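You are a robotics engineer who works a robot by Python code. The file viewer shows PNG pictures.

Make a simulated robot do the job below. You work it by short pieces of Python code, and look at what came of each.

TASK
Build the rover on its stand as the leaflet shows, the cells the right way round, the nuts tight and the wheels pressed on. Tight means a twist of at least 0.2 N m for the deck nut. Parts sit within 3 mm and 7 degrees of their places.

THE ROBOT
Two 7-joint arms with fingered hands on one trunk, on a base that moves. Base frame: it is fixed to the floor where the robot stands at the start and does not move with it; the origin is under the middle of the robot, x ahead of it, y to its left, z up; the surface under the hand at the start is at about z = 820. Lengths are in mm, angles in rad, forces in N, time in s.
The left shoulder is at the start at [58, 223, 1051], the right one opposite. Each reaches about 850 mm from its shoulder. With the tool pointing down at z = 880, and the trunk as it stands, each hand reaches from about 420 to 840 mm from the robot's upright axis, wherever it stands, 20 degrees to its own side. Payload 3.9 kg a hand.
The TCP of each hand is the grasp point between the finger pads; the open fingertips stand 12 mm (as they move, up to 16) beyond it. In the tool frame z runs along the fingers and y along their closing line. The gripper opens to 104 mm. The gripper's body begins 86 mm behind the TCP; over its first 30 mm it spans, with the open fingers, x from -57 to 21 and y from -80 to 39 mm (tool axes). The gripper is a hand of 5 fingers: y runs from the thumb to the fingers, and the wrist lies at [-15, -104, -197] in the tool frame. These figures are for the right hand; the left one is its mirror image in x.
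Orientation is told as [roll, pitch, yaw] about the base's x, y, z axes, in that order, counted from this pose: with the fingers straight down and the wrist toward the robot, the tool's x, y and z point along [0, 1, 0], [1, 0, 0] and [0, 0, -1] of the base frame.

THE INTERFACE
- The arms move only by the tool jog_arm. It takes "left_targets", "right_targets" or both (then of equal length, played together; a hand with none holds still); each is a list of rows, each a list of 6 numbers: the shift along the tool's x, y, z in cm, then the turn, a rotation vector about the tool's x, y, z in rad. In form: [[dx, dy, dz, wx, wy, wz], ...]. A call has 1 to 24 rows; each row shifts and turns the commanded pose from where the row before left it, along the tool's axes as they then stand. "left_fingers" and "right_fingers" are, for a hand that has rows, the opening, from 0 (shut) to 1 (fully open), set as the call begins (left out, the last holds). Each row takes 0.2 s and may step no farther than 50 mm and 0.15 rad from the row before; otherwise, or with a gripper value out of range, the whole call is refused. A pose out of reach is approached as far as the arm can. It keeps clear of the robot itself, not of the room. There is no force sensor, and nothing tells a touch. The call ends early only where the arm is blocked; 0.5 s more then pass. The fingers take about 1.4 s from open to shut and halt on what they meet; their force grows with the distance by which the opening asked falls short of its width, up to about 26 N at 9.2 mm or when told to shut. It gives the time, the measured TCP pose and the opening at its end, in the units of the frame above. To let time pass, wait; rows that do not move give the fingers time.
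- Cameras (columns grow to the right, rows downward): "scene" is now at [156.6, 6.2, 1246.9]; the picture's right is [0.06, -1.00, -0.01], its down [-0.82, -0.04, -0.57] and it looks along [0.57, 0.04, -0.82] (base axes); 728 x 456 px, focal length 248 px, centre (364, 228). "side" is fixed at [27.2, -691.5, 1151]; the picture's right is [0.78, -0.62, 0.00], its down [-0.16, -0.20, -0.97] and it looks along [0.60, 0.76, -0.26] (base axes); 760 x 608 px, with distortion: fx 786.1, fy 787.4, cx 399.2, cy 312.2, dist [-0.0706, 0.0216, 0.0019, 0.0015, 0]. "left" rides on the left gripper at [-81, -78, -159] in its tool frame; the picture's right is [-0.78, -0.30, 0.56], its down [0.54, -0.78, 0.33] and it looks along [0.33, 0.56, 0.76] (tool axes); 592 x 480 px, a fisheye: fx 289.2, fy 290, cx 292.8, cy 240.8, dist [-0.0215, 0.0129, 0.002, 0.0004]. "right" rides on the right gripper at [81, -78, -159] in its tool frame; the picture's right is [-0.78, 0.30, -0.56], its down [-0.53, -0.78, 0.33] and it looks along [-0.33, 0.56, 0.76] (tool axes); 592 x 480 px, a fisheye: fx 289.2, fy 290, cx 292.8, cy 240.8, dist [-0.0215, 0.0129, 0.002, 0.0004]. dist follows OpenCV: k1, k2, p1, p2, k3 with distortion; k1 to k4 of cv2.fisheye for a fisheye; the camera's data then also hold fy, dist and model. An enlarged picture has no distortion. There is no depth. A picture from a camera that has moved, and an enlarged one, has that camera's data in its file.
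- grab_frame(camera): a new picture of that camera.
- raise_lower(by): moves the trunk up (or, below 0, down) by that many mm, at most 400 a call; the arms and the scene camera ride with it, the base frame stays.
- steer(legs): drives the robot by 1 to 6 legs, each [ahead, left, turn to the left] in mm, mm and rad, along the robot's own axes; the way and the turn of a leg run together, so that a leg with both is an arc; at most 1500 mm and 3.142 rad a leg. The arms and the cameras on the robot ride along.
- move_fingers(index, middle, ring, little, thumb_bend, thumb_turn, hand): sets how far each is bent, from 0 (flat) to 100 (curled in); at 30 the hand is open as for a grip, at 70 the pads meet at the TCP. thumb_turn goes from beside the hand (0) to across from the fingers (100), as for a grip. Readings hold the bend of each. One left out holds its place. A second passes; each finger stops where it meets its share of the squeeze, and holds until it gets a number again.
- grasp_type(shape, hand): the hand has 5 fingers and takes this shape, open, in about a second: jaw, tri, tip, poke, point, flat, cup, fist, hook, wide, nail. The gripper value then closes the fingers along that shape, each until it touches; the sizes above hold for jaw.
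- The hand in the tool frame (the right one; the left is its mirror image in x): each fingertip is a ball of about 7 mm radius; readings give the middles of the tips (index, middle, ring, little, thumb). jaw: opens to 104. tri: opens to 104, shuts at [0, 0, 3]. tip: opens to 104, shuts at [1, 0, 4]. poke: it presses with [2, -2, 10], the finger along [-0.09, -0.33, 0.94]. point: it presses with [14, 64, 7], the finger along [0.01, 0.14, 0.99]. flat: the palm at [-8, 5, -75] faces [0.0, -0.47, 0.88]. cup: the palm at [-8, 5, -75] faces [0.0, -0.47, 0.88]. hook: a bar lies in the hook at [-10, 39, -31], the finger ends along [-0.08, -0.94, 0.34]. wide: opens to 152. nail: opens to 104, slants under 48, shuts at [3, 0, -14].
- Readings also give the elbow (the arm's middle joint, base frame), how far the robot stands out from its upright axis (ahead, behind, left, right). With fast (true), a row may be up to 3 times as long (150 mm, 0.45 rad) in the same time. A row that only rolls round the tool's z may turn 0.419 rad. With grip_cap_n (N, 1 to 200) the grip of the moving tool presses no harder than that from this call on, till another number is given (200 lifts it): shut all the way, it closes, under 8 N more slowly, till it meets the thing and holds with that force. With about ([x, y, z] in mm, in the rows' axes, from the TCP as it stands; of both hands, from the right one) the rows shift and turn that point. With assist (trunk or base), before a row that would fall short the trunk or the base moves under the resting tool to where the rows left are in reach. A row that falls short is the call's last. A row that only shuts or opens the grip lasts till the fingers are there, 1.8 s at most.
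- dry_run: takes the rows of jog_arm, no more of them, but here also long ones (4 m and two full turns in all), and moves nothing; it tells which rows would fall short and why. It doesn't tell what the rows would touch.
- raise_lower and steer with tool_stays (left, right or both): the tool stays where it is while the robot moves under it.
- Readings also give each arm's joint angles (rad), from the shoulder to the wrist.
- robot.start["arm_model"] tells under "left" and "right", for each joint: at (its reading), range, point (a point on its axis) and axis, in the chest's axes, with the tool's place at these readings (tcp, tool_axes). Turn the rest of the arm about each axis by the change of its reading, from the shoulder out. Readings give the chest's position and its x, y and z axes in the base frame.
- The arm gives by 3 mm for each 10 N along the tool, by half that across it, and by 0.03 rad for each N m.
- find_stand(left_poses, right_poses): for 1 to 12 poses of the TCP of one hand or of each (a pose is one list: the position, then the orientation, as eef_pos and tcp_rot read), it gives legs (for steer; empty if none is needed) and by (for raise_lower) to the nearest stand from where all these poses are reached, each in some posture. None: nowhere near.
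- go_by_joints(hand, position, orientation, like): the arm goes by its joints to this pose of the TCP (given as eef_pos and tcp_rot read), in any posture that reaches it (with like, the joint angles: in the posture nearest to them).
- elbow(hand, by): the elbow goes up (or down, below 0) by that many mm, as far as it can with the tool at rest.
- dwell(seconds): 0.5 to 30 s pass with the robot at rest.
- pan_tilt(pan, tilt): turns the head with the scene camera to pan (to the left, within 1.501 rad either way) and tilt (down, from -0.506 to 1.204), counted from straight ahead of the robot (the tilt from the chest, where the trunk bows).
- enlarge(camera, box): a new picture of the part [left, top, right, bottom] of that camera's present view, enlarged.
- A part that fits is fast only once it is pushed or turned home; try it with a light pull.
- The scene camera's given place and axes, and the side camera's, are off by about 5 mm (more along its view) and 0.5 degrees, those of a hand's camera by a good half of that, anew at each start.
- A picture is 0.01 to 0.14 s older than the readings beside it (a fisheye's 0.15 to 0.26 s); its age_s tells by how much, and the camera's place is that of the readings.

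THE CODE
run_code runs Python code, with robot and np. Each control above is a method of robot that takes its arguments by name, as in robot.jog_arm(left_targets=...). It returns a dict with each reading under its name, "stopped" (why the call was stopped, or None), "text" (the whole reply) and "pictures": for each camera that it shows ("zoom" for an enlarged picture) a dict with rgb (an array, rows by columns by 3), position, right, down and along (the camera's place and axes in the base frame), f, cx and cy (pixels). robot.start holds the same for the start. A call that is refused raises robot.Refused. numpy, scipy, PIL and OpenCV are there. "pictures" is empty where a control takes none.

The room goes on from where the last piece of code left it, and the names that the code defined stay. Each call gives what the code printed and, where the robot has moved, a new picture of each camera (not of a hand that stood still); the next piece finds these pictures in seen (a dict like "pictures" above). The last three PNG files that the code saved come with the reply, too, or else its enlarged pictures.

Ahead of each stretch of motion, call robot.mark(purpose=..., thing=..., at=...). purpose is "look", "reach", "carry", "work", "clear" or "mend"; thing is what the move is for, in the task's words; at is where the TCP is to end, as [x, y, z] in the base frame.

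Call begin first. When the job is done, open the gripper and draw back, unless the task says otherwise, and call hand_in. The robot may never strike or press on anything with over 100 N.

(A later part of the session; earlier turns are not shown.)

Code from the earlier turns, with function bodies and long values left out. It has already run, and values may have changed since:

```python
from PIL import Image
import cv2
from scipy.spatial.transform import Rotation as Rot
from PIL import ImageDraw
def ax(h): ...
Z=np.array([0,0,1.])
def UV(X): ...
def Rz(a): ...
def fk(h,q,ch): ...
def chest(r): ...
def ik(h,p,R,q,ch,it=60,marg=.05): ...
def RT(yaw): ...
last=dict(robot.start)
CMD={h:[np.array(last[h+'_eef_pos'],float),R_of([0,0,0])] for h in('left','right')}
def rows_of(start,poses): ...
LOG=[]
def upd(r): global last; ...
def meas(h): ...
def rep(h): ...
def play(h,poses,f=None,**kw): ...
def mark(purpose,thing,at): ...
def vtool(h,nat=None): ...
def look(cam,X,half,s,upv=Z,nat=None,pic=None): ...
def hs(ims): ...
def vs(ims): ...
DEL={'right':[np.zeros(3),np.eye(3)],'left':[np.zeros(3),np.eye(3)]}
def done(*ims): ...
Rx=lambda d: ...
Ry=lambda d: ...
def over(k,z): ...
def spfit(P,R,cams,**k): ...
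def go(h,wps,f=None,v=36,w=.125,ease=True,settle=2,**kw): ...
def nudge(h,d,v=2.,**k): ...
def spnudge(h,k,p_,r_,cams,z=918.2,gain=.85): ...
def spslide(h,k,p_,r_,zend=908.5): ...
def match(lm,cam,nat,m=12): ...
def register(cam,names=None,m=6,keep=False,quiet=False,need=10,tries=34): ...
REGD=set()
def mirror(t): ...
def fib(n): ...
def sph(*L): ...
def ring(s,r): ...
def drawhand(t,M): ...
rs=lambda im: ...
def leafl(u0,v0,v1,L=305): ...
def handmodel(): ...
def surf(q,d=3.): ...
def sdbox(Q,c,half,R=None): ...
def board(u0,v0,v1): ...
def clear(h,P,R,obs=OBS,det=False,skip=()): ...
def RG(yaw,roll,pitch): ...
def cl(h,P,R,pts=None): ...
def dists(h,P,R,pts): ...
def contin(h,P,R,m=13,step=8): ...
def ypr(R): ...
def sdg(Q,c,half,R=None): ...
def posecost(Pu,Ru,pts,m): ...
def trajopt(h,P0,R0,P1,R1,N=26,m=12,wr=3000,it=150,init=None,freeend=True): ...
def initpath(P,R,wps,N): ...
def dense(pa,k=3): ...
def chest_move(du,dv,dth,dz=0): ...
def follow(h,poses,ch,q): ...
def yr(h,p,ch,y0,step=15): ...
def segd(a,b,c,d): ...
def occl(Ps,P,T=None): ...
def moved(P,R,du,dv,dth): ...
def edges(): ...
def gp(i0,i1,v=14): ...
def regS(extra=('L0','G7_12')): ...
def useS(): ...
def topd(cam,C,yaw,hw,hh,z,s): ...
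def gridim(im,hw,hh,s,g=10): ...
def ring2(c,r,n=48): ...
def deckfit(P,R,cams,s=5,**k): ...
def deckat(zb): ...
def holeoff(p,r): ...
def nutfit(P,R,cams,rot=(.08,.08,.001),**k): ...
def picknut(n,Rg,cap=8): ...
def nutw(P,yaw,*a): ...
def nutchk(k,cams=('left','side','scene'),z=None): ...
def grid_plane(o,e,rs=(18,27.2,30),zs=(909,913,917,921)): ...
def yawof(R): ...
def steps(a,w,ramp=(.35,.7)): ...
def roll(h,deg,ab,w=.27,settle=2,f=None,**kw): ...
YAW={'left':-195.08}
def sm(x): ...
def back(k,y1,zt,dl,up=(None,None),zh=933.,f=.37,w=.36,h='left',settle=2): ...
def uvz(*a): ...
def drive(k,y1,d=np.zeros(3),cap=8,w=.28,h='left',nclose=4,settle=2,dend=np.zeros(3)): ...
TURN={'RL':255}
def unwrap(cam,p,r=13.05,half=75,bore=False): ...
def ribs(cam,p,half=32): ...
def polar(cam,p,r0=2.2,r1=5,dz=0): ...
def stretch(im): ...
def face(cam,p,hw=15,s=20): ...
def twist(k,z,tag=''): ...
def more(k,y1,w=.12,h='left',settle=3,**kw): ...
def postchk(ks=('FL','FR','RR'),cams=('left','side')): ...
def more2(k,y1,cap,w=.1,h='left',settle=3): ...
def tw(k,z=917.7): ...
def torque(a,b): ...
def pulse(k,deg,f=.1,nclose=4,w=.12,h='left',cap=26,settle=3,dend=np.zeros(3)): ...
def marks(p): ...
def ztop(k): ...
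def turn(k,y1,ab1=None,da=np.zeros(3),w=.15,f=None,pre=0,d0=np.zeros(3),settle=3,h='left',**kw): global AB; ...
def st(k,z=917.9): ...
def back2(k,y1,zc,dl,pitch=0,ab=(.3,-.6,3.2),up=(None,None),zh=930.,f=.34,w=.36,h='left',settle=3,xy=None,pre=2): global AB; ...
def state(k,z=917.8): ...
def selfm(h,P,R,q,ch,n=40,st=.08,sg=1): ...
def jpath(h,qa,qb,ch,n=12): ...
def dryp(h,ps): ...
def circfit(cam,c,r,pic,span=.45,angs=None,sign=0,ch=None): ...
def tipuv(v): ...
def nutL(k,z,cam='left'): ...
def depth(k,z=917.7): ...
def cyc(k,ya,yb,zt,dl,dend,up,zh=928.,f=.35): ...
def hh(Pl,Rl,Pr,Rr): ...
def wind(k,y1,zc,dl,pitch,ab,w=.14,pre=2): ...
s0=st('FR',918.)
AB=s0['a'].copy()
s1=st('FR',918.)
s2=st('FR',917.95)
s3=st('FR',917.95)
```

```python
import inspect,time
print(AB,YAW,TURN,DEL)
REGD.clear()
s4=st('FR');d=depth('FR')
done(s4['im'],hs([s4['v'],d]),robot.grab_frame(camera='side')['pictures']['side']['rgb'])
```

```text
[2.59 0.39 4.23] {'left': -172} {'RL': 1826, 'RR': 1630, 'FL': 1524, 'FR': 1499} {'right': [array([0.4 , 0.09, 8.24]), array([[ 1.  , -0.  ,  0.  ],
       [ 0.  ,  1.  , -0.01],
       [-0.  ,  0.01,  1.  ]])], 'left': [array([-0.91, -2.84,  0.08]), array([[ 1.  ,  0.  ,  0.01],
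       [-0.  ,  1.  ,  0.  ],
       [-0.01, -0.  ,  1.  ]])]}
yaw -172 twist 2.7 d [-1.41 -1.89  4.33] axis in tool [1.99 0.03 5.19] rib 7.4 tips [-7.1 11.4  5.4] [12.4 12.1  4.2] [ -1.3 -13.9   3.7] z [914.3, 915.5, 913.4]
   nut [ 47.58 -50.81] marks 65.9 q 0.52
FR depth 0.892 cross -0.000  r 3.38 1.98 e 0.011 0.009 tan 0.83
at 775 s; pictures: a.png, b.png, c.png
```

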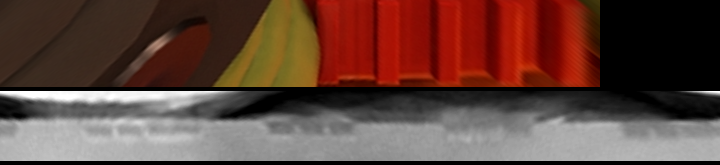

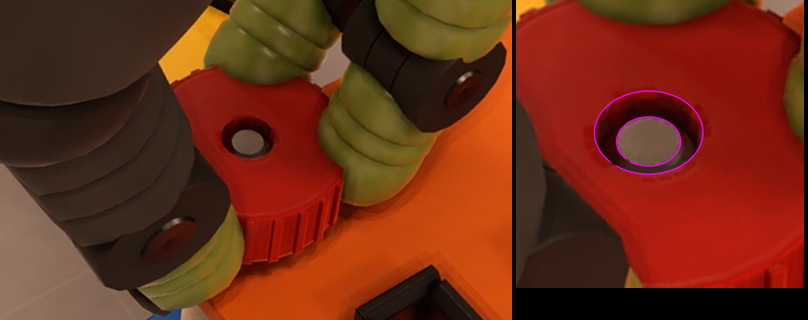

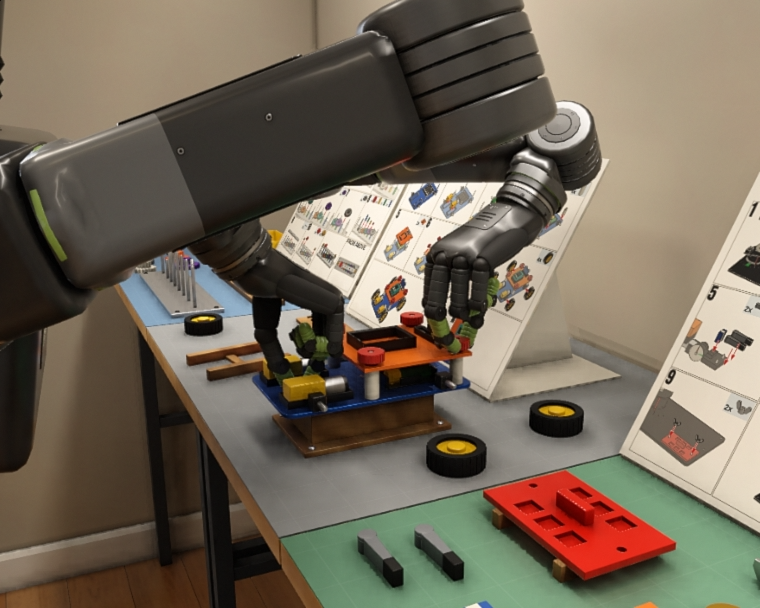

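```python
print(np.array(last['left_joint angles']))
print([ (j['range']) for j in robot.start['arm_model']['left']['joints']] if 'joints' in robot.start['arm_model']['left'] else robot.start['arm_model']['left'])
c0,R0=CMD['left'];a0=c0+R0@AB
ps=[]
for dy in np.arange(3,40,3):
    R=Rz(np.radians(-dy))@R0;ps.append((a0-R@AB,R))
print(robot.dry_run(left_targets=rows_of(CMD['left'],ps))['text'])
print(last['left_elbow'] if 'left_elbow' in last else last.keys())
done()
```

```text
[ 1.84 -0.12 -1.6   0.67  2.35 -1.99 -1.97]
{'at': [1.77552, 1.12853, -0.63931, 2.08549, 1.52629, -2.01062, 0.83043], 'range': [[-1.15192, 2.96706], [-0.40143, 2.56563], [-2.56563, 2.56563], [0.03491, 2.51327], [-2.86234, 2.86234], [-2.00713, 2.00713], [-3.00197, 3.00197]], 'point': [[38.5, 152.4, 0.6], [38.5, 221.9, 0.7], [79.6, 310.7, 9.4], [182.9, 512.8, 47.6], [204.5, 461.4, 129.2], [227.2, 324.0, 280.5], [267.2, 324.1, 242.8]], 'axis': [[0.0002, -1.0, -0.0011], [-0.2046, -0.0011, 0.9788], [-0.4188, -0.9037, -0.0886], [0.8321, -0.3429, -0.4359], [-0.1103, 0.668, -0.736], [-0.506, -0.6751, -0.5369], [-0.727, -0.0011, 0.6866]], 'slides': [False, False, False, False, False, False, False], 'tcp': [363.2, 309.3, 103.6], 'tool_axes': [[-0.0012, 1.0, 0.0003], [0.9859, 0.0012, 0.1674], [0.1674, 0.0005, -0.9859]]}
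every row is in reach
left fingertips at the last pose, as now bent (base frame): [[541.0, -119.0, 909.0], [528.0, -132.0, 909.0], [537.0, -159.0, 967.0], [531.0, -170.0, 973.0], [556.0, -141.0, 908.0]]
[506.1, 101.9, 1085.3]
at 775 s; pictures: scene, side, a.png
```

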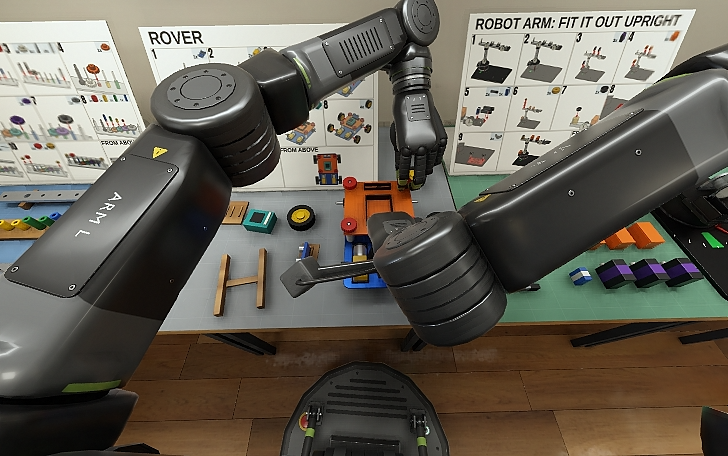

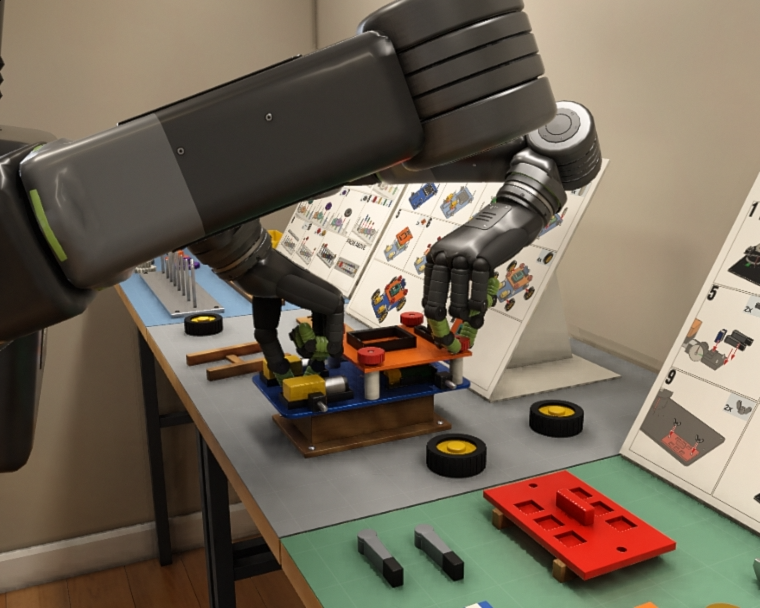

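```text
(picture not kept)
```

```python
q=np.array(last['left_joint angles']);ch=chest(last)
P0,Rm=meas('left')
Pf,Rf,_,_=fk('left',q,ch);print(Pf-P0)
off=Pf-P0
out=follow('left',[(p+(P0-CMD['left'][0])+off,R) for p,R in ps],ch,q)
for dy,o,(p,R) in zip(np.arange(3,40,3),out,ps):
    print(-172-dy,round(o[0],1),round(o[1],2),o[2],UV(o[3][3]),UV(o[3][5]),clear('left',p+(P0-CMD['left'][0]),R,skip=()),hh(p,R,*meas('right')))
print(clear('left',ps[-1][0],ps[-1][1],det=True))
done()
```

```text
[-1.19 -1.51  0.38]
-175 0.7 0.05 [ 1.95 -0.16 -1.92  0.63  2.63 -1.96 -2.12] [ -49.34  156.57 1110.28] [ 169.03  -53.45 1102.85] 52.7 (np.float64(78.5), 'index2', 'curl')
-178 2.6 0.05 [ 2.01 -0.22 -2.15  0.6   2.81 -1.96 -2.24] [ -57.13  142.97 1124.34] [ 167.55  -59.29 1102.89] 56.0 (np.float64(78.5), 'index', 'curl')
-181 8.4 0.05 [ 2.02 -0.22 -2.16  0.63  2.81 -1.96 -2.28] [ -58.47  141.89 1128.02] [ 163.07  -63.4  1103.01] 60.4 (np.float64(78.6), 'index', 'curl')
-184 13.9 0.05 [ 2.03 -0.23 -2.18  0.65  2.81 -1.96 -2.33] [ -60.02  140.4  1131.73] [ 158.54  -67.59 1103.12] 64.5 (np.float64(78.7), 'index2', 'curl')
-187 19.0 0.05 [ 2.05 -0.23 -2.21  0.67  2.81 -1.96 -2.38] [ -61.81  138.5  1135.46] [ 153.98  -71.84 1103.21] 67.4 (np.float64(78.9), 'index2', 'curl')
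-190 23.7 0.05 [ 2.06 -0.24 -2.23  0.68  2.81 -1.96 -2.43] [ -63.83  136.19 1139.18] [ 149.4   -76.16 1103.29] 63.9 (np.float64(79.3), 'index2', 'curl')
-193 28.0 0.05 [ 2.07 -0.25 -2.25  0.7   2.81 -1.96 -2.48] [ -66.08  133.49 1142.88] [ 144.82  -80.53 1103.34] 60.8 (np.float64(79.8), 'index2', 'curl')
-196 31.8 0.05 [ 2.09 -0.26 -2.28  0.71  2.81 -1.96 -2.53] [ -68.58  130.4  1146.52] [ 140.24  -84.96 1103.37] 58.0 (np.float64(80.4), 'index2', 'curl')
-199 35.2 0.05 [ 2.1  -0.28 -2.3   0.73  2.81 -1.96 -2.58] [ -71.31  126.94 1150.09] [ 135.69  -89.43 1103.39] 55.6 (np.float64(81.1), 'index2', 'curl')
-202 38.0 0.05 [ 2.12 -0.29 -2.33  0.74  2.81 -1.96 -2.64] [ -74.29  123.12 1153.53] [ 131.17  -93.95 1103.39] 53.5 (np.float64(82.0), 'index2', 'curl')
-205 40.4 0.05 [ 2.13 -0.3  -2.35  0.75  2.81 -1.96 -2.69] [ -77.49  118.96 1156.82] [ 126.7   -98.52 1103.37] 52.5 (np.float64(82.5), 'curl', 'curl')
-208 42.1 0.05 [ 2.15 -0.32 -2.38  0.76  2.81 -1.96 -2.75] [ -80.92  114.49 1159.93] [ 122.29 -103.12 1103.33] 53.1 (np.float64(82.0), 'curl', 'curl')
-211 43.3 0.05 [ 2.16 -0.34 -2.41  0.76  2.81 -1.96 -2.81] [ -84.56  109.73 1162.8 ] [ 117.95 -107.75 1103.29] 55.3 (np.float64(81.3), 'curl', 'curl')
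{'rover': (50.2, 'cam'), 'gear': (509.7, 'cam'), 'wall': (155.7, 'cam'), 'table': (79.3, 'thumb3'), 'foot1': (99.8, 'thumb3'), 'foot2': (539.1, 'index2'), 'green': (102.8, 'wrist')}
at 775 s; pictures: a.png
```

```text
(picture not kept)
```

```python
Pt,Rt=vtool('left')
print(yawof(R0) if 'yawof' in globals() else '', Rot.from_matrix(RT(-172).T@R0).as_rotvec(degrees=True), Rot.from_matrix(RT(-172).T@Rt).as_rotvec(degrees=True))
def turnps(dys,pit,roll=None,ab=None):
    c0,R0=CMD['left'];ab=AB if ab is None else ab;a0=c0+R0@ab;out=[]
    for i,dy in enumerate(dys):
        R=Rz(np.radians(-dy))@R0@Rx(pit[i])@Ry(0 if roll is None else roll[i]);out.append((a0-R@ab,R))
    return out
dys=np.arange(3,40,3)
for name,pit,rol in(('p+6',np.minimum(6,dys*.3),None),('r+',dys*0,np.minimum(6,dys*.3)),('r-',dys*0,-np.minimum(6,dys*.3))):
    ps=turnps(dys,pit,rol)
    out=follow('left',[(p+(P0-CMD['left'][0])+off,R) for p,R in ps],ch,q)
    print(name)
    for dy,o in zip(dys,out): print('  ',-172-dy,round(o[0],1),o[2])
done()
```

```text
-172.0 [-6.  0. -0.] [-5.84 -0.03 -0.16]
p+6
   -175 0.5 [ 1.92 -0.15 -1.83  0.65  2.53 -1.96 -2.08]
   -178 0.6 [ 1.96 -0.17 -1.93  0.64  2.6  -1.96 -2.16]
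   -181 0.7 [ 1.99 -0.19 -2.01  0.64  2.65 -1.96 -2.23]
   -184 0.3 [ 2.02 -0.22 -2.09  0.64  2.7  -1.96 -2.3 ]
   -187 0.4 [ 2.04 -0.24 -2.14  0.64  2.72 -1.96 -2.36]
   -190 0.3 [ 2.05 -0.25 -2.16  0.65  2.71 -1.96 -2.41]
   -193 0.4 [ 2.07 -0.27 -2.21  0.66  2.73 -1.96 -2.47]
   -196 1.6 [ 2.1  -0.3  -2.32  0.65  2.81 -1.96 -2.56]
   -199 4.2 [ 2.12 -0.31 -2.34  0.67  2.81 -1.96 -2.61]
   -202 6.5 [ 2.13 -0.32 -2.36  0.68  2.81 -1.96 -2.67]
   -205 8.3 [ 2.14 -0.34 -2.38  0.69  2.81 -1.96 -2.72]
   -208 9.7 [ 2.15 -0.35 -2.41  0.7   2.81 -1.96 -2.78]
   -211 11.3 [ 2.16 -0.35 -2.4   0.71  2.79 -1.96 -2.82]
r+
   -175 0.5 [ 1.92 -0.14 -1.84  0.65  2.56 -1.96 -2.09]
   -178 0.8 [ 1.96 -0.17 -1.97  0.63  2.67 -1.96 -2.19]
   -181 1.1 [ 2.01 -0.21 -2.14  0.61  2.81 -1.96 -2.3 ]
   -184 4.8 [ 2.02 -0.21 -2.16  0.63  2.81 -1.96 -2.36]
   -187 8.6 [ 2.03 -0.21 -2.17  0.65  2.81 -1.96 -2.41]
   -190 12.3 [ 2.04 -0.21 -2.18  0.66  2.81 -1.96 -2.46]
   -193 16.5 [ 2.05 -0.21 -2.2   0.68  2.81 -1.96 -2.51]
   -196 21.6 [ 2.06 -0.22 -2.22  0.7   2.81 -1.96 -2.56]
   -199 26.3 [ 2.08 -0.23 -2.24  0.71  2.81 -1.96 -2.61]
   -202 30.5 [ 2.09 -0.24 -2.27  0.73  2.81 -1.96 -2.67]
   -205 34.3 [ 2.1  -0.26 -2.29  0.74  2.81 -1.96 -2.72]
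   -208 37.5 [ 2.12 -0.27 -2.32  0.75  2.81 -1.96 -2.78]
   -211 40.2 [ 2.13 -0.29 -2.35  0.76  2.81 -1.96 -2.83]
r-
   -175 0.5 [ 1.98 -0.2  -2.06  0.6   2.74 -1.96 -2.16]
   -178 7.8 [ 2.01 -0.22 -2.16  0.61  2.81 -1.96 -2.22]
   -181 15.8 [ 2.03 -0.23 -2.19  0.64  2.81 -1.96 -2.26]
   -184 23.2 [ 2.05 -0.24 -2.21  0.66  2.81 -1.96 -2.3 ]
   -187 29.8 [ 2.07 -0.26 -2.24  0.68  2.81 -1.96 -2.35]
   -190 35.7 [ 2.08 -0.27 -2.27  0.7   2.81 -1.96 -2.39]
   -193 40.1 [ 2.1  -0.29 -2.31  0.72  2.81 -1.96 -2.44]
   -196 42.7 [ 2.12 -0.3  -2.33  0.73  2.81 -1.96 -2.5 ]
   -199 44.7 [ 2.13 -0.32 -2.36  0.74  2.81 -1.96 -2.55]
   -202 46.1 [ 2.15 -0.34 -2.39  0.75  2.81 -1.96 -2.61]
   -205 47.0 [ 2.16 -0.35 -2.41  0.76  2.81 -1.96 -2.67]
   -208 48.4 [ 2.17 -0.35 -2.41  0.78  2.8  -1.96 -2.72]
   -211 49.7 [ 2.18 -0.35 -2.4   0.8   2.76 -1.96 -2.75]
at 775 s; pictures: a.png
```

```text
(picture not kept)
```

```python
def turn2(k,dy,dp=0,dr=0,ab1=None,da=np.zeros(3),stepd=4,settle=3,h='left',**kw):
    global AB
    c0,R0=CMD[h];a0=c0+R0@AB;ab1=AB if ab1 is None else np.array(ab1,float);n=int(np.ceil(abs(dy)/stepd));ps=[]
    for i in range(1,n+1):
        t=i/n;R=Rz(np.radians(-dy*t))@R0@Rx(dp*t)@Ry(dr*t);ps.append((a0+da*t-R@(AB+(ab1-AB)*min(1,2*t)),R))
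    YAW[h]-=dy;TURN[k]+=dy;AB=ab1
    return play(h,ps+[ps[-1]]*settle,None,**kw)
mark('work','front-right deck nut',over('FR',918))
turn2('FR',16,4.5)
s5=st('FR');d=depth('FR')
done(vs([s4['im'],s5['im']]),hs([s5['v'],d]))
```

```text
left t 777.3 cmd [ 49.65 -47.06 914.18] meas-cmd [-4.2  -1.07  1.62] rot(mrad) [2.4 2.5 0.2] w 18.4 q [ 1.97 -0.22 -1.93  0.62  2.52 -2.01 -2.31]
yaw -188 twist 1.7 d [-2.7  -2.18  3.64] axis in tool [ 1.33 -0.98  4.5 ] rib 12.1 tips [-6.9 15.2  6. ] [11.8 14.1  4.9] [ -4.4 -19.1   4.1] z [912.3, 913.3, 913.2]
   nut [ 47.62 -50.67] marks 48.8 q 0.36
FR depth 0.906 cross 0.014  r 3.38 1.99 e 0.012 0.016 tan 0.74
at 777 s; pictures: scene, left, side, a.png, b.png
```

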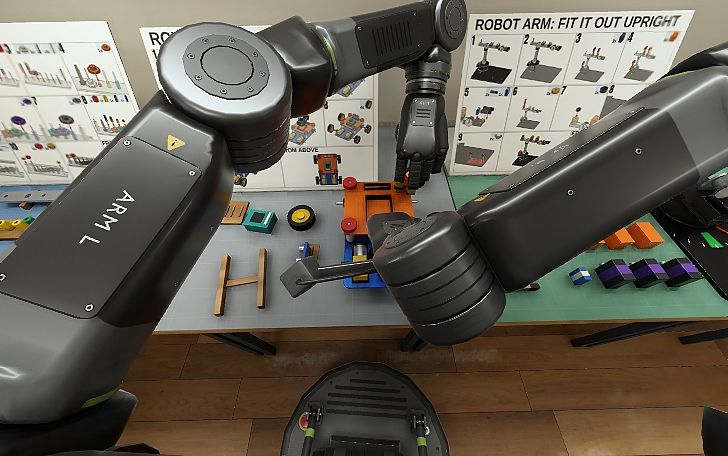

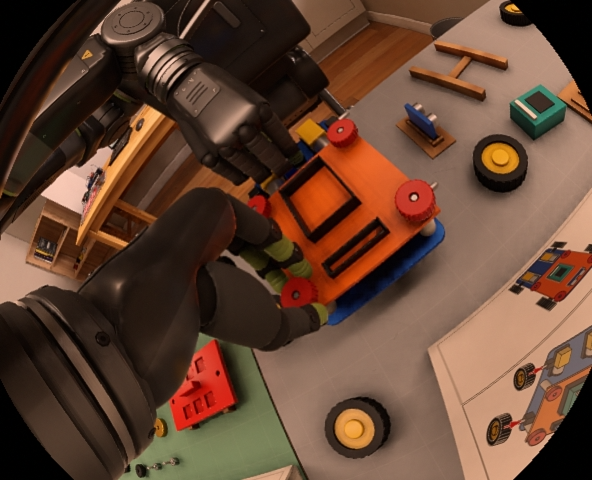

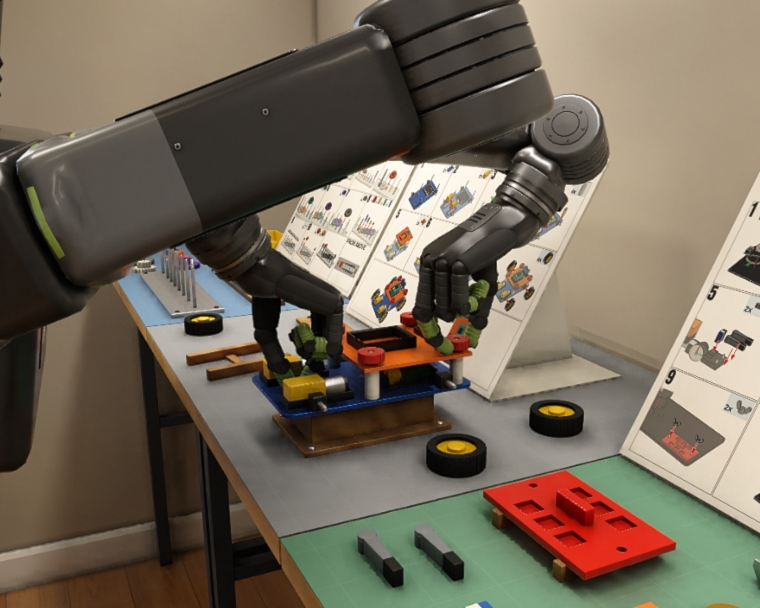

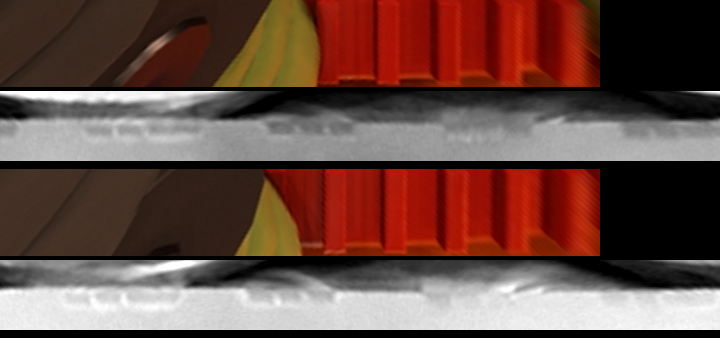

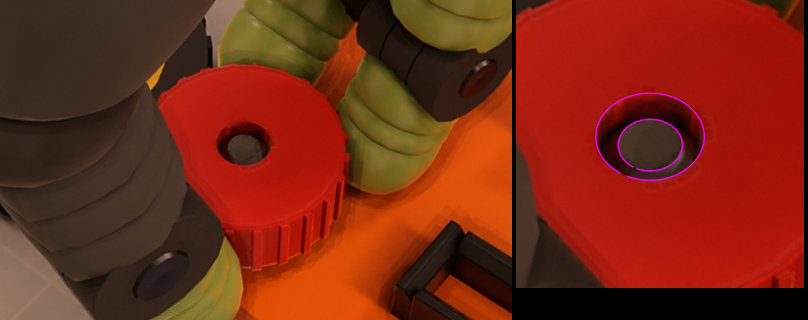

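```python
def simturn(dy,dp,dr=0,marg=0.002,n=5):
    q=np.array(last['left_joint angles']);ch=chest(last);Pf,Rf,_,_=fk('left',q,ch);c0,R0=CMD['left'];dR=Rf@R0.T;off=Pf-c0
    dys=np.arange(1,n+1)*dy/n;ps=turnps(dys,dys*dp/dy,dys*dr/dy)
    for d_,(p,R) in zip(dys,ps):
        q,e,Ps=ik('left',p+off,dR@R,q,ch,80,marg);print('  ',YAW['left']-d_,round(e,1),q)
    print(robot.dry_run(left_targets=rows_of(CMD['left'],ps))['text'].split('\n')[0])
simturn(25,2.5)
print(last['left_finger bends'] if 'left_finger bends' in last else [k for k in last if 'left' in k])
done()
```

```text
-193.0 0.3 [ 2.03 -0.27 -2.13  0.61  2.66 -2.01 -2.45]
   -198.0 0.6 [ 2.07 -0.31 -2.27  0.61  2.75 -2.01 -2.58]
   -203.0 0.4 [ 2.1  -0.35 -2.37  0.61  2.81 -2.01 -2.69]
   -208.0 0.4 [ 2.12 -0.37 -2.4   0.62  2.8  -2.01 -2.78]
   -213.0 0.5 [ 2.12 -0.37 -2.37  0.64  2.73 -2.01 -2.85]
left hand would fall short: row 5 (row 5: the arm would meet the robot's body; short by 1.0 mm and 0.087 rad; no clear posture reaches the last pose from here; it does with the base 100.0 mm ahead and 0.0 to the left; it does with the tool turned by [-0.192, -0.192, 0.0] rad about the base axes; with assist the robot looks for a place from which the rows are in reach)
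['left_eef_pos', 'left_tcp_rot', 'left_width', 'left_shape', 'left_bend', 'left_fingertips', 'left_joint angles', 'left_elbow', 'trunk travel left (down, up)', "left joints allow a turn about the tool's z of", 'left hand out of reach, approached as far as the arm can']
at 777 s; pictures: scene, side, a.png
```

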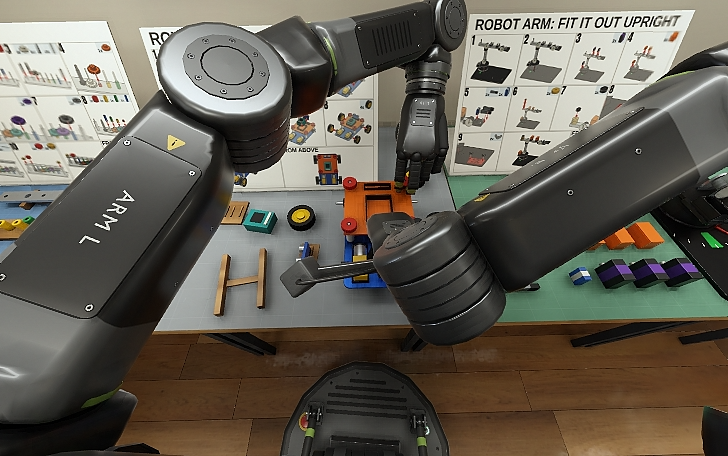

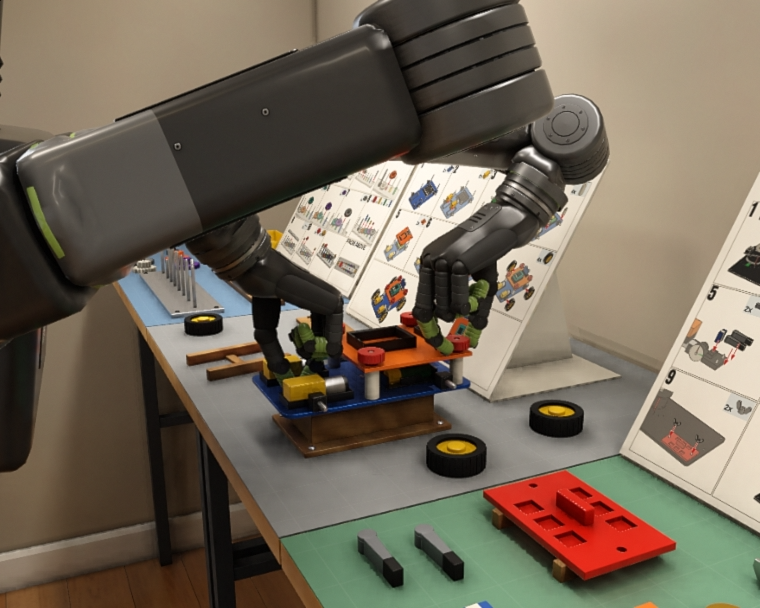

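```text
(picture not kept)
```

```python
turn2('FR',16,1.6)
s6=st('FR');d=depth('FR');print(last['left_bend'])
done(vs([s5['im'],s6['im']]),hs([s6['v'],d]))
```

```text
left t 779.3 cmd [ 50.2  -47.34 914.19] meas-cmd [-4.77 -0.69  1.81] rot(mrad) [ 8.8 10.   1.5] w 19.8 q [ 2.09 -0.34 -2.29  0.61  2.73 -2.03 -2.67]
yaw -204 twist 3.0 d [-3.57 -1.71  3.78] axis in tool [ 0.93 -1.72  4.66] rib 11.7 tips [-6.5 14.8  4.7] [11.2 13.2  5.1] [ -5.7 -20.5   5.4] z [913.4, 912.9, 912.4]
   nut [ 47.78 -50.56] marks 58.2 q 0.39
FR depth 0.871 cross -0.002  r 3.38 1.99 e 0.009 0.011 tan 0.71
[62.0, 64.0, 95.0, 96.0, 66.0, 99.0]
at 779 s; pictures: scene, left, side, a.png, b.png
```

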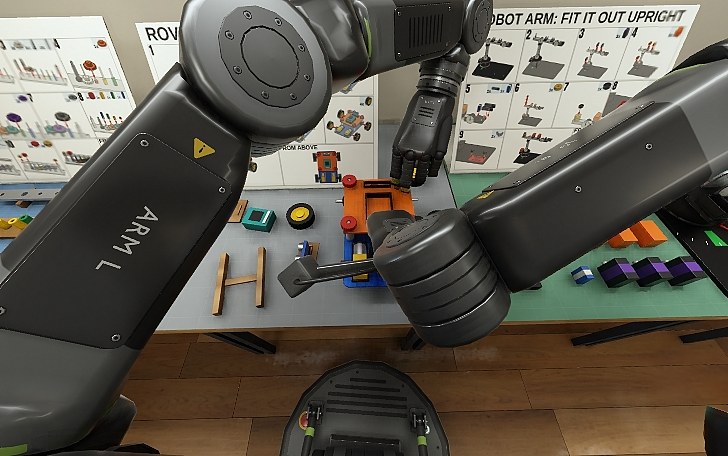

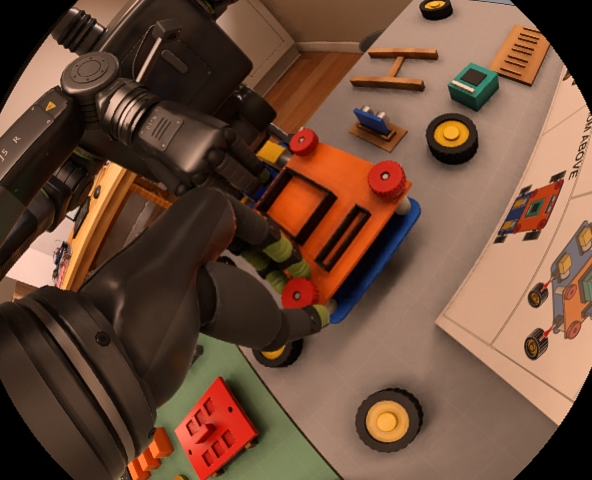

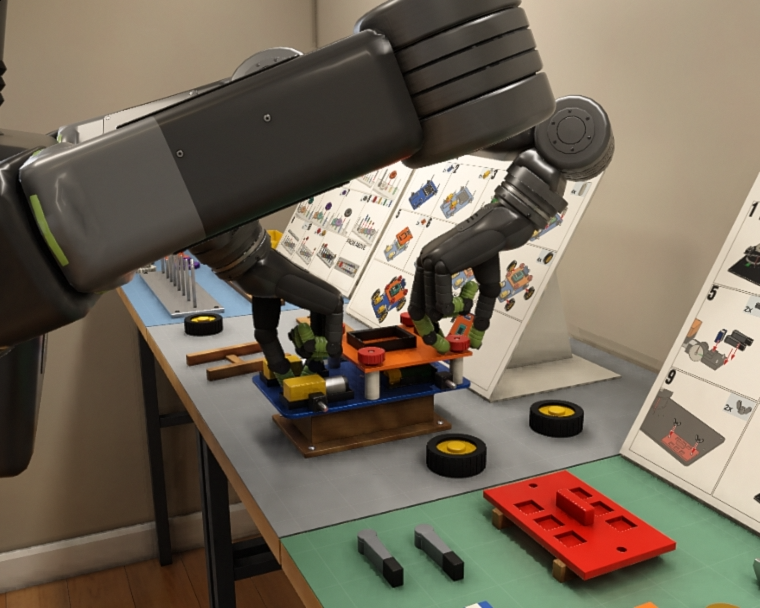

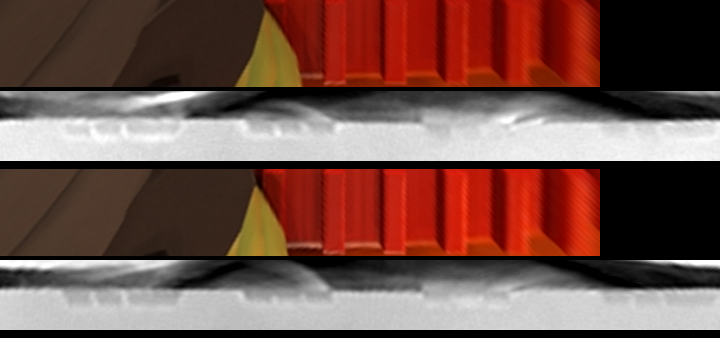

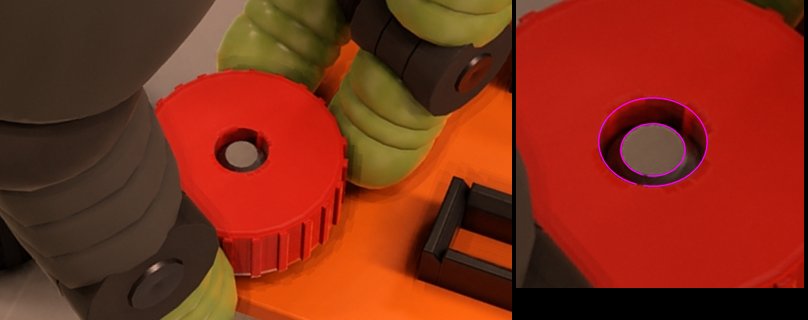

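```python
upd(robot.move_fingers(index=58,middle=59,thumb_bend=55,thumb_turn=100,hand='left'))
s7=st('FR');torque(s6,s7);print(last['left_bend']);d=depth('FR')
done(vs([s6['im'],s7['im']]),hs([s7['v'],d]))
```

```text
yaw -204 twist -0.3 d [-1.35 -1.67  2.25] axis in tool [1.83 0.39 3.13] rib 13.0 tips [-6.2 20.2  3.7] [11.7 20.8  4.2] [  0.1 -28.3   3. ] z [912.9, 912.3, 913.3]
   nut [ 47.73 -50.5 ] marks 60.3 q 0.39
springback 3.4 mrad, side force [-14.8  -0.3] torque 0.136
[60.0, 59.0, 95.0, 96.0, 55.0, 100.0]
FR depth 0.871 cross -0.006  r 3.38 1.98 e 0.012 0.009 tan 0.72
at 781 s; pictures: scene, left, side, a.png, b.png
```

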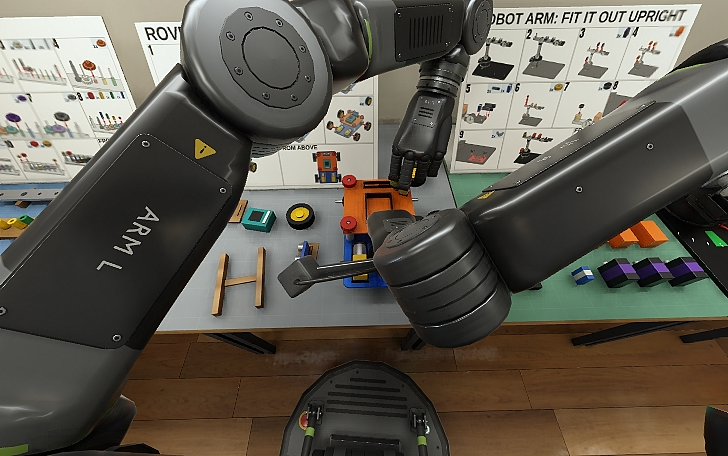

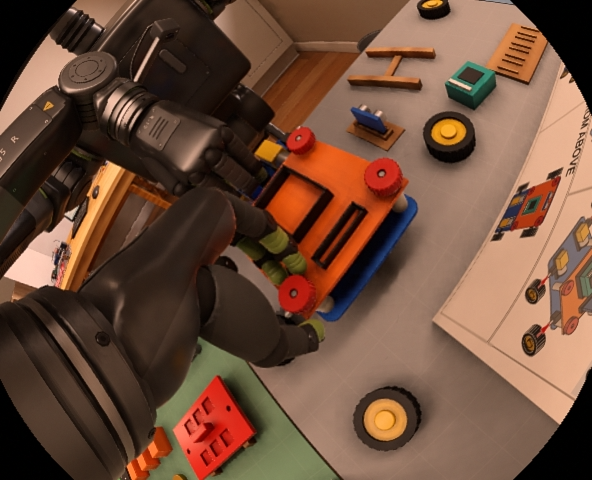

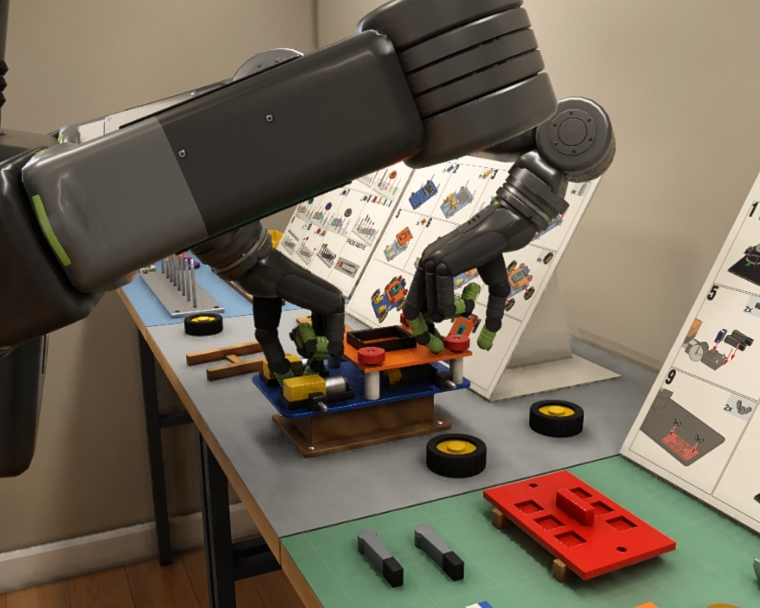

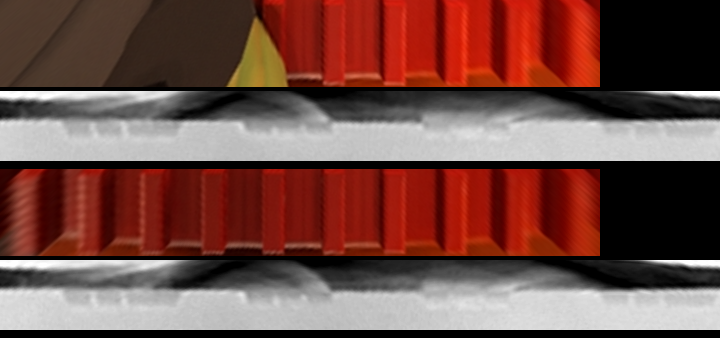

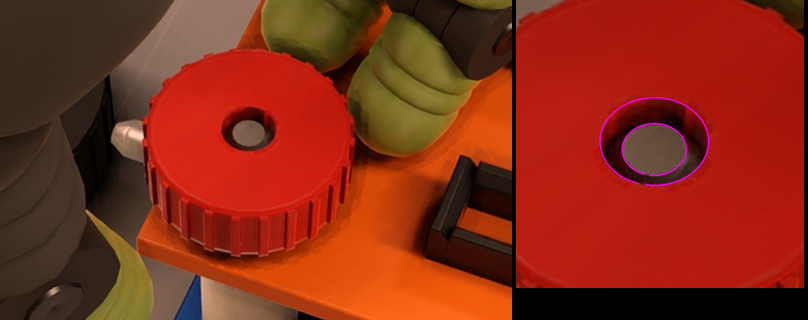

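```python
L=[(k,v) for k,v in globals().items() if isinstance(v,dict) and 'rib' in v and 'P' in v]
ims=[]
for k,v in L:
    print(k,UV(v['p'])[:2].round(0),'yaw %.0f'%yawof(v['R']),'rot',Rot.from_matrix(RT(yawof(v['R'])).T@v['R']).as_rotvec(degrees=True).round(1),'Pz %.1f'%v['P'][2],'a',v['a'].round(1))
    I=Image.fromarray(cv2.resize(v['v'],(256,160)));ImageDraw.Draw(I).text((3,3),k,fill=(255,255,255));ims.append(np.array(I))
rows=[hs(ims[i:i+5]) for i in range(0,len(ims),5)]
print(last['left_shape'])
done(vs(rows[:7]),*( [vs(rows[7:14])] if len(rows)>7 else []))
```

```text
s0 [ 48. -50.] yaw -142 rot [-5.9 -0.1  0. ] Pz 918.0 a [ 4.4 -3.6  4.2]
s1 [ 48. -51.] yaw -142 rot [-5.9 -0.4  0. ] Pz 919.8 a [ 2.4 -2.6  6.2]
s2 [ 48. -51.] yaw -158 rot [-6.1 -0.2  0. ] Pz 919.8 a [2.8 0.1 6.4]
s3 [ 48. -51.] yaw -172 rot [-5.9 -0.   0. ] Pz 918.5 a [2.  0.  5.1]
s4 [ 48. -51.] yaw -172 rot [-5.8 -0.   0. ] Pz 918.5 a [2.  0.  5.2]
s5 [ 48. -51.] yaw 172 rot [-1.6 -0.1  0. ] Pz 917.8 a [ 1.3 -1.   4.5]
s0b [-48.  49.] yaw 22 rot [-8.1  0.2 -0. ] Pz 914.7 a [-1.6 -1.2  1.2]
s0c [-47.  49.] yaw 20 rot [-5.1  0.4 -0. ] Pz 914.6 a [-1.1 -1.   1.3]
s0d [-47.  49.] yaw 20 rot [-5.   0.4 -0. ] Pz 915.0 a [0.3 0.2 1.7]
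s6 [ 48. -51.] yaw 156 rot [-0.5 -0.2  0. ] Pz 918.0 a [ 0.9 -1.7  4.7]
s7 [ 48. -50.] yaw 156 rot [-0.4 -0.3  0. ] Pz 916.4 a [1.8 0.4 3.1]
fingers
at 781 s; pictures: a.png
```

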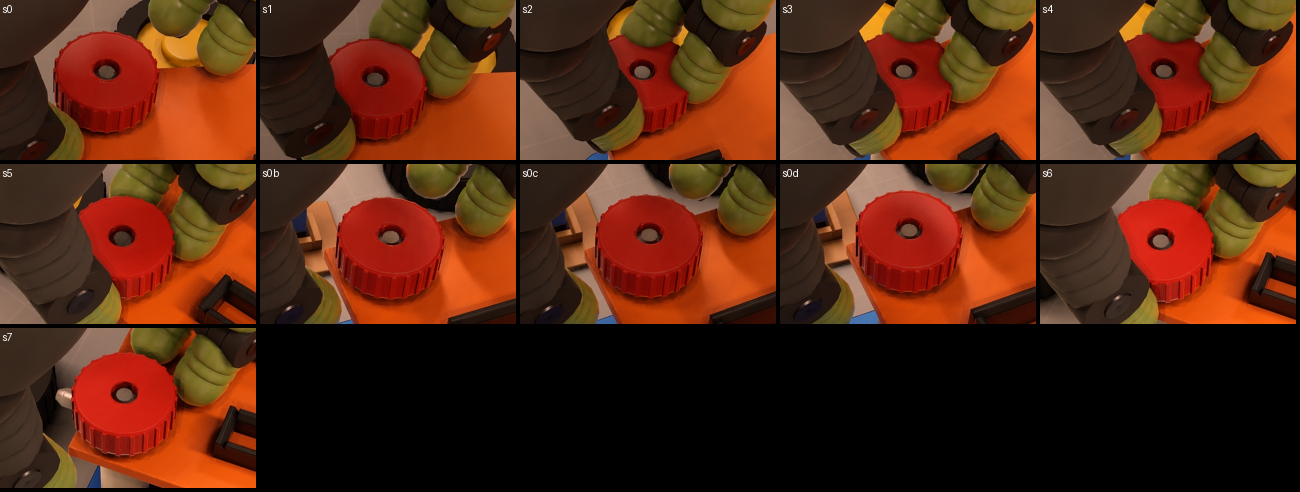

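```python
import linecache
print(st.__code__.co_filename,turn2.__code__.co_filename)
ks=[k for k in linecache.cache if k.startswith(turn2.__code__.co_filename[:4])]
print(len(ks),ks[-5:])
done()
```

```text
code164 code260
266 ['code261', 'code262', 'code263', 'code264', 'code265']
at 781 s; pictures: a.png
```

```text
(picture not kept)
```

```python
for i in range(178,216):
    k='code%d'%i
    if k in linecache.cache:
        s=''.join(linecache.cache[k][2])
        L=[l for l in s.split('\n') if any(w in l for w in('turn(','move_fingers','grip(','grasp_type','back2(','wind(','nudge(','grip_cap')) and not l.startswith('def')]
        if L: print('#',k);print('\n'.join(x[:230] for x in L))
done()
```

```text
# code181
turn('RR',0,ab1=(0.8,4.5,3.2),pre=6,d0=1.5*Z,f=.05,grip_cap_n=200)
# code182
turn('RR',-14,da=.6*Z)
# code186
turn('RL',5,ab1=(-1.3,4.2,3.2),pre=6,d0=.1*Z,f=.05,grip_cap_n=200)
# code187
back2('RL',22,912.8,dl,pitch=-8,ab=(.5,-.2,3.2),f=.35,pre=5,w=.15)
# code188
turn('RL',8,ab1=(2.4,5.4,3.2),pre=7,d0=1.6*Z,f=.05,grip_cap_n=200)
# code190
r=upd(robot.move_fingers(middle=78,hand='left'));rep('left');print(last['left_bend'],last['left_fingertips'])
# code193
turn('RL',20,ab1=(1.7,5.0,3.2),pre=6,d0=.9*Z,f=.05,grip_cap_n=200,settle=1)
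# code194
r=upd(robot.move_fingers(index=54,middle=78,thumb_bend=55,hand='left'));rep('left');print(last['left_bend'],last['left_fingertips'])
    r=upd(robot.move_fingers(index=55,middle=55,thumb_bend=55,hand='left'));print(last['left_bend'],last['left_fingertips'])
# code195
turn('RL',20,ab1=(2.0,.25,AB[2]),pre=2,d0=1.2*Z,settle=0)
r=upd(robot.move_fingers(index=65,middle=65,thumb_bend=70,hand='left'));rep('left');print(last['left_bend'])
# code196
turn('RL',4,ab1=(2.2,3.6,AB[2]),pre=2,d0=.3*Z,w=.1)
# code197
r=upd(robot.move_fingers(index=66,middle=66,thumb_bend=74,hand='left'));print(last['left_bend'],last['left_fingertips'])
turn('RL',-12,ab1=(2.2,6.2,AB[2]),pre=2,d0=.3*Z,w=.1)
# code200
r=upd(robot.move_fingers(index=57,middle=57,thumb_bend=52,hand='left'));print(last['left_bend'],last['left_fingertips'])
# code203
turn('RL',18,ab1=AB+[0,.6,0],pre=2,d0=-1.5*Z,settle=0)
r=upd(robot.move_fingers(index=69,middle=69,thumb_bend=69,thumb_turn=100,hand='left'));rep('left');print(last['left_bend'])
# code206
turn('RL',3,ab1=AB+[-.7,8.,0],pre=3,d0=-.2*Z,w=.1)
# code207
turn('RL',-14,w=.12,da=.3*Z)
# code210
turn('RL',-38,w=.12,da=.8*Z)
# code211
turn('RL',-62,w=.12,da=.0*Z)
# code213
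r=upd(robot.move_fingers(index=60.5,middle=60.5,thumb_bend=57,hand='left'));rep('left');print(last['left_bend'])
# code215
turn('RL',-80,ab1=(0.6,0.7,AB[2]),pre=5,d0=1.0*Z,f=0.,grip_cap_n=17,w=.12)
at 781 s; pictures: a.png
```

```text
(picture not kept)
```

```python
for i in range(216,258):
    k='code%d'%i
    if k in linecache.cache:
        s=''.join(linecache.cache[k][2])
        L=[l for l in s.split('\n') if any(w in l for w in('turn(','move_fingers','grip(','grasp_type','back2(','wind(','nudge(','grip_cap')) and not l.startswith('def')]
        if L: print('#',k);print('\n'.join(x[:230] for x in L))
done()
```

```text
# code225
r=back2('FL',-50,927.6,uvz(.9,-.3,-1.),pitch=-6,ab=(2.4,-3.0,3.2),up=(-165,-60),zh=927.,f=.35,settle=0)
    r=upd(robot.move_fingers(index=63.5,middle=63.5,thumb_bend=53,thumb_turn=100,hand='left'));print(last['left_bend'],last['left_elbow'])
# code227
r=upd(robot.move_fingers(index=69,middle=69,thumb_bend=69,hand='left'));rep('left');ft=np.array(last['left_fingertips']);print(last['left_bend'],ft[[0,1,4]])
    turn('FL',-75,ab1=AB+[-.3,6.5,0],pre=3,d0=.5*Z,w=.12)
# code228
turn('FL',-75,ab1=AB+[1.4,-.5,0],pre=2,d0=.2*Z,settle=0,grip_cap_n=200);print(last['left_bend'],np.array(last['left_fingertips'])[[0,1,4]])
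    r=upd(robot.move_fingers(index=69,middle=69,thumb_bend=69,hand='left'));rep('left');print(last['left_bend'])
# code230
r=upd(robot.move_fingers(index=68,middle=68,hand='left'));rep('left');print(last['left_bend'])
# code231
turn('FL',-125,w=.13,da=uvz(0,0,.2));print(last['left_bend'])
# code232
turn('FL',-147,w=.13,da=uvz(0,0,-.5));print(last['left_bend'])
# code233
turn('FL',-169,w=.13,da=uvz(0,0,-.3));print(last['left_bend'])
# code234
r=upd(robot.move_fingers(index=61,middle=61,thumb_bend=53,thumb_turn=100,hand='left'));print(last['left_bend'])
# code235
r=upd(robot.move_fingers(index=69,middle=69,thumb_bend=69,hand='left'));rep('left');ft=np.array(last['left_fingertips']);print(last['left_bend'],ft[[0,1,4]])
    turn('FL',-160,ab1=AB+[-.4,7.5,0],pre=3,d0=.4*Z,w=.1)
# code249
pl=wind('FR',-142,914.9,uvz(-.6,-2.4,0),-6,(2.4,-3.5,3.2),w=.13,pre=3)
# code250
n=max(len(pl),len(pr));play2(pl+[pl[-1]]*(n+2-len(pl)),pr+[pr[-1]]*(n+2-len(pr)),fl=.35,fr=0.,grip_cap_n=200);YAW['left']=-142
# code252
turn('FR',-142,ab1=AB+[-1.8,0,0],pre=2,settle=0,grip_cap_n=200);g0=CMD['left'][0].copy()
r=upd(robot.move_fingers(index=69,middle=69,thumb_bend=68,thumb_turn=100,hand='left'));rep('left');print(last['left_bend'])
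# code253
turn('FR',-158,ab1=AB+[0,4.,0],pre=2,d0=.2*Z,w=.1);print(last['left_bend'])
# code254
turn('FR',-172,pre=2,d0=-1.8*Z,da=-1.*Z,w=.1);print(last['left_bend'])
at 781 s; pictures: a.png
```

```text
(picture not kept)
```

```python
for e in LOG[-9:]:
    h,c,m=e
    print(h,'yaw %.0f'%yawof(c[1]),UV(c[0]),UV(m[0])-UV(c[0]))
print('s0',UV(s0['P']),'s1',UV(s1['P']),'s2',UV(s2['P']))
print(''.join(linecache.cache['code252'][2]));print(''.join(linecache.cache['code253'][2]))
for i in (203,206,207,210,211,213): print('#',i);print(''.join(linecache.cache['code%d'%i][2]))
done()
```

```text
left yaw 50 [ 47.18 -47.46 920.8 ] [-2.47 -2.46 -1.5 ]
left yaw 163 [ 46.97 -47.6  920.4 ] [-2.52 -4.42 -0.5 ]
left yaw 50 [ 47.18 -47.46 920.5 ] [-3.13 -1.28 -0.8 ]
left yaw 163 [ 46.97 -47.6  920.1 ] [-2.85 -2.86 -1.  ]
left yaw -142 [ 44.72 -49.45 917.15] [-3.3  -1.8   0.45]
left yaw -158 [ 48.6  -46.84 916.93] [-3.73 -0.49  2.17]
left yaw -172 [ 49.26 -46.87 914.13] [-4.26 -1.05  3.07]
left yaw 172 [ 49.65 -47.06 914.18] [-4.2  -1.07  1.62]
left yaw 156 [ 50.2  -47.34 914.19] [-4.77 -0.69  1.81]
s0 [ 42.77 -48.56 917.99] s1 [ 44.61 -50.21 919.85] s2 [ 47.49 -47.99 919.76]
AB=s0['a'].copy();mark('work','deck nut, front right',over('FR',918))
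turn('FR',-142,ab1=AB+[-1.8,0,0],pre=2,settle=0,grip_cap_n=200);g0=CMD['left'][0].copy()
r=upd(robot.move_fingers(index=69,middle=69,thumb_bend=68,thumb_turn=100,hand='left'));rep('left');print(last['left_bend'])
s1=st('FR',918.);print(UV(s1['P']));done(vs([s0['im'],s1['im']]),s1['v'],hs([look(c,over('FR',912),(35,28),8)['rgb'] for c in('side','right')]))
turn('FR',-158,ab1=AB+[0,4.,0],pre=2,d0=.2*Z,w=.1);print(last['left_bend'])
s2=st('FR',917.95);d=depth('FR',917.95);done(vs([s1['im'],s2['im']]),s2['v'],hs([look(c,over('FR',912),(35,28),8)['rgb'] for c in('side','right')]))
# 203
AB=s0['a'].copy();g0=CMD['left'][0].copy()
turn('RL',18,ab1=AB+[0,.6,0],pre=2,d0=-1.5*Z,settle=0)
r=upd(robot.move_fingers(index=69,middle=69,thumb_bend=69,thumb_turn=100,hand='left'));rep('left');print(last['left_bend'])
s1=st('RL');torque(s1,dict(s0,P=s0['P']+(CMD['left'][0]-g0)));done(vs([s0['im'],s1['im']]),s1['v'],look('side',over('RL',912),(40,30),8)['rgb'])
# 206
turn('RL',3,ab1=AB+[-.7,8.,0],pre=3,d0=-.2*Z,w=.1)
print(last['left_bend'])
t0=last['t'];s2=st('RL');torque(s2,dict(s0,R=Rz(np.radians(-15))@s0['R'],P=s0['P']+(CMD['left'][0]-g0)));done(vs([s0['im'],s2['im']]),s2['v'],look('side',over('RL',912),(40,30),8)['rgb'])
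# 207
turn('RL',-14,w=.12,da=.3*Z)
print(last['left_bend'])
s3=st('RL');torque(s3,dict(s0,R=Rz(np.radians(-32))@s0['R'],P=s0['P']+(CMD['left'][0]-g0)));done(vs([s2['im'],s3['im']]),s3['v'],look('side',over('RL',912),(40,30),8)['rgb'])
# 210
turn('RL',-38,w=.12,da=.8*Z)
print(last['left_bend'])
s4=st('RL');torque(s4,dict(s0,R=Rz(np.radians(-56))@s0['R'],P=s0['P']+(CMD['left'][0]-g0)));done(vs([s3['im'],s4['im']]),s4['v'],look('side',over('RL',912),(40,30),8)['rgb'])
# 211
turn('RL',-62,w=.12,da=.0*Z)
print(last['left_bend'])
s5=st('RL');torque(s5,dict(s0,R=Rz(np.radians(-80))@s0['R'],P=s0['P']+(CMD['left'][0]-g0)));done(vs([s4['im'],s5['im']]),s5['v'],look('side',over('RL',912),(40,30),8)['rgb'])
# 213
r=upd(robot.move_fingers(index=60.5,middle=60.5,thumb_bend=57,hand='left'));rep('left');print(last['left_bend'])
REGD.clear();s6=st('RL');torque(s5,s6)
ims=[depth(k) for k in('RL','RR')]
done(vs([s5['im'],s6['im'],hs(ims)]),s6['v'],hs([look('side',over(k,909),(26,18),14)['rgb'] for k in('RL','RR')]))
at 781 s; pictures: a.png
```

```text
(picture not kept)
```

```python
AB=np.array([1.8,.4,3.2])
c0,R0=CMD['left']
ps=wind('FR',-134,915.0,uvz(-.8,-.6,.8),-3.5,(2.3,-3.5,3.2),w=.14,pre=0)
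# rise first so that the nails clear the deck
ps=[(c0+2.*Z,R0)]+[(p+max(0,(c0[2]+3.5*(1-i/len(ps))-p[2]))*Z,R) for i,(p,R) in enumerate(ps)]
for p,R in ps: print(round(yawof(R)),UV(p),hh(p,R,*meas('right'))[0],clear('left',p,R))
print(dryp('left',ps))
done()
```

```text
156 [ 50.2  -47.34 916.19] 79.5 68.2
158 [ 50.04 -47.44 917.69] 79.2 70.2
164 [ 49.6  -47.65 917.38] 77.7 73.9
172 [ 48.79 -47.95 917.06] 76.0 81.0
179 [ 47.84 -48.25 916.74] 75.1 74.0
-173 [ 46.83 -48.56 916.42] 75.0 66.6
-165 [ 45.86 -48.89 916.18] 75.7 61.5
-157 [ 44.99 -49.24 916.71] 77.2 61.6
-150 [ 44.31 -49.63 917.16] 79.3 63.7
-142 [ 43.9  -50.07 917.47] 82.2 69.6
-136 [ 43.81 -50.41 917.59] 84.5 73.7
-134 [ 43.83 -50.56 917.61] 85.6 75.8
every row is in reach
at 781 s; pictures: scene, side, a.png
```

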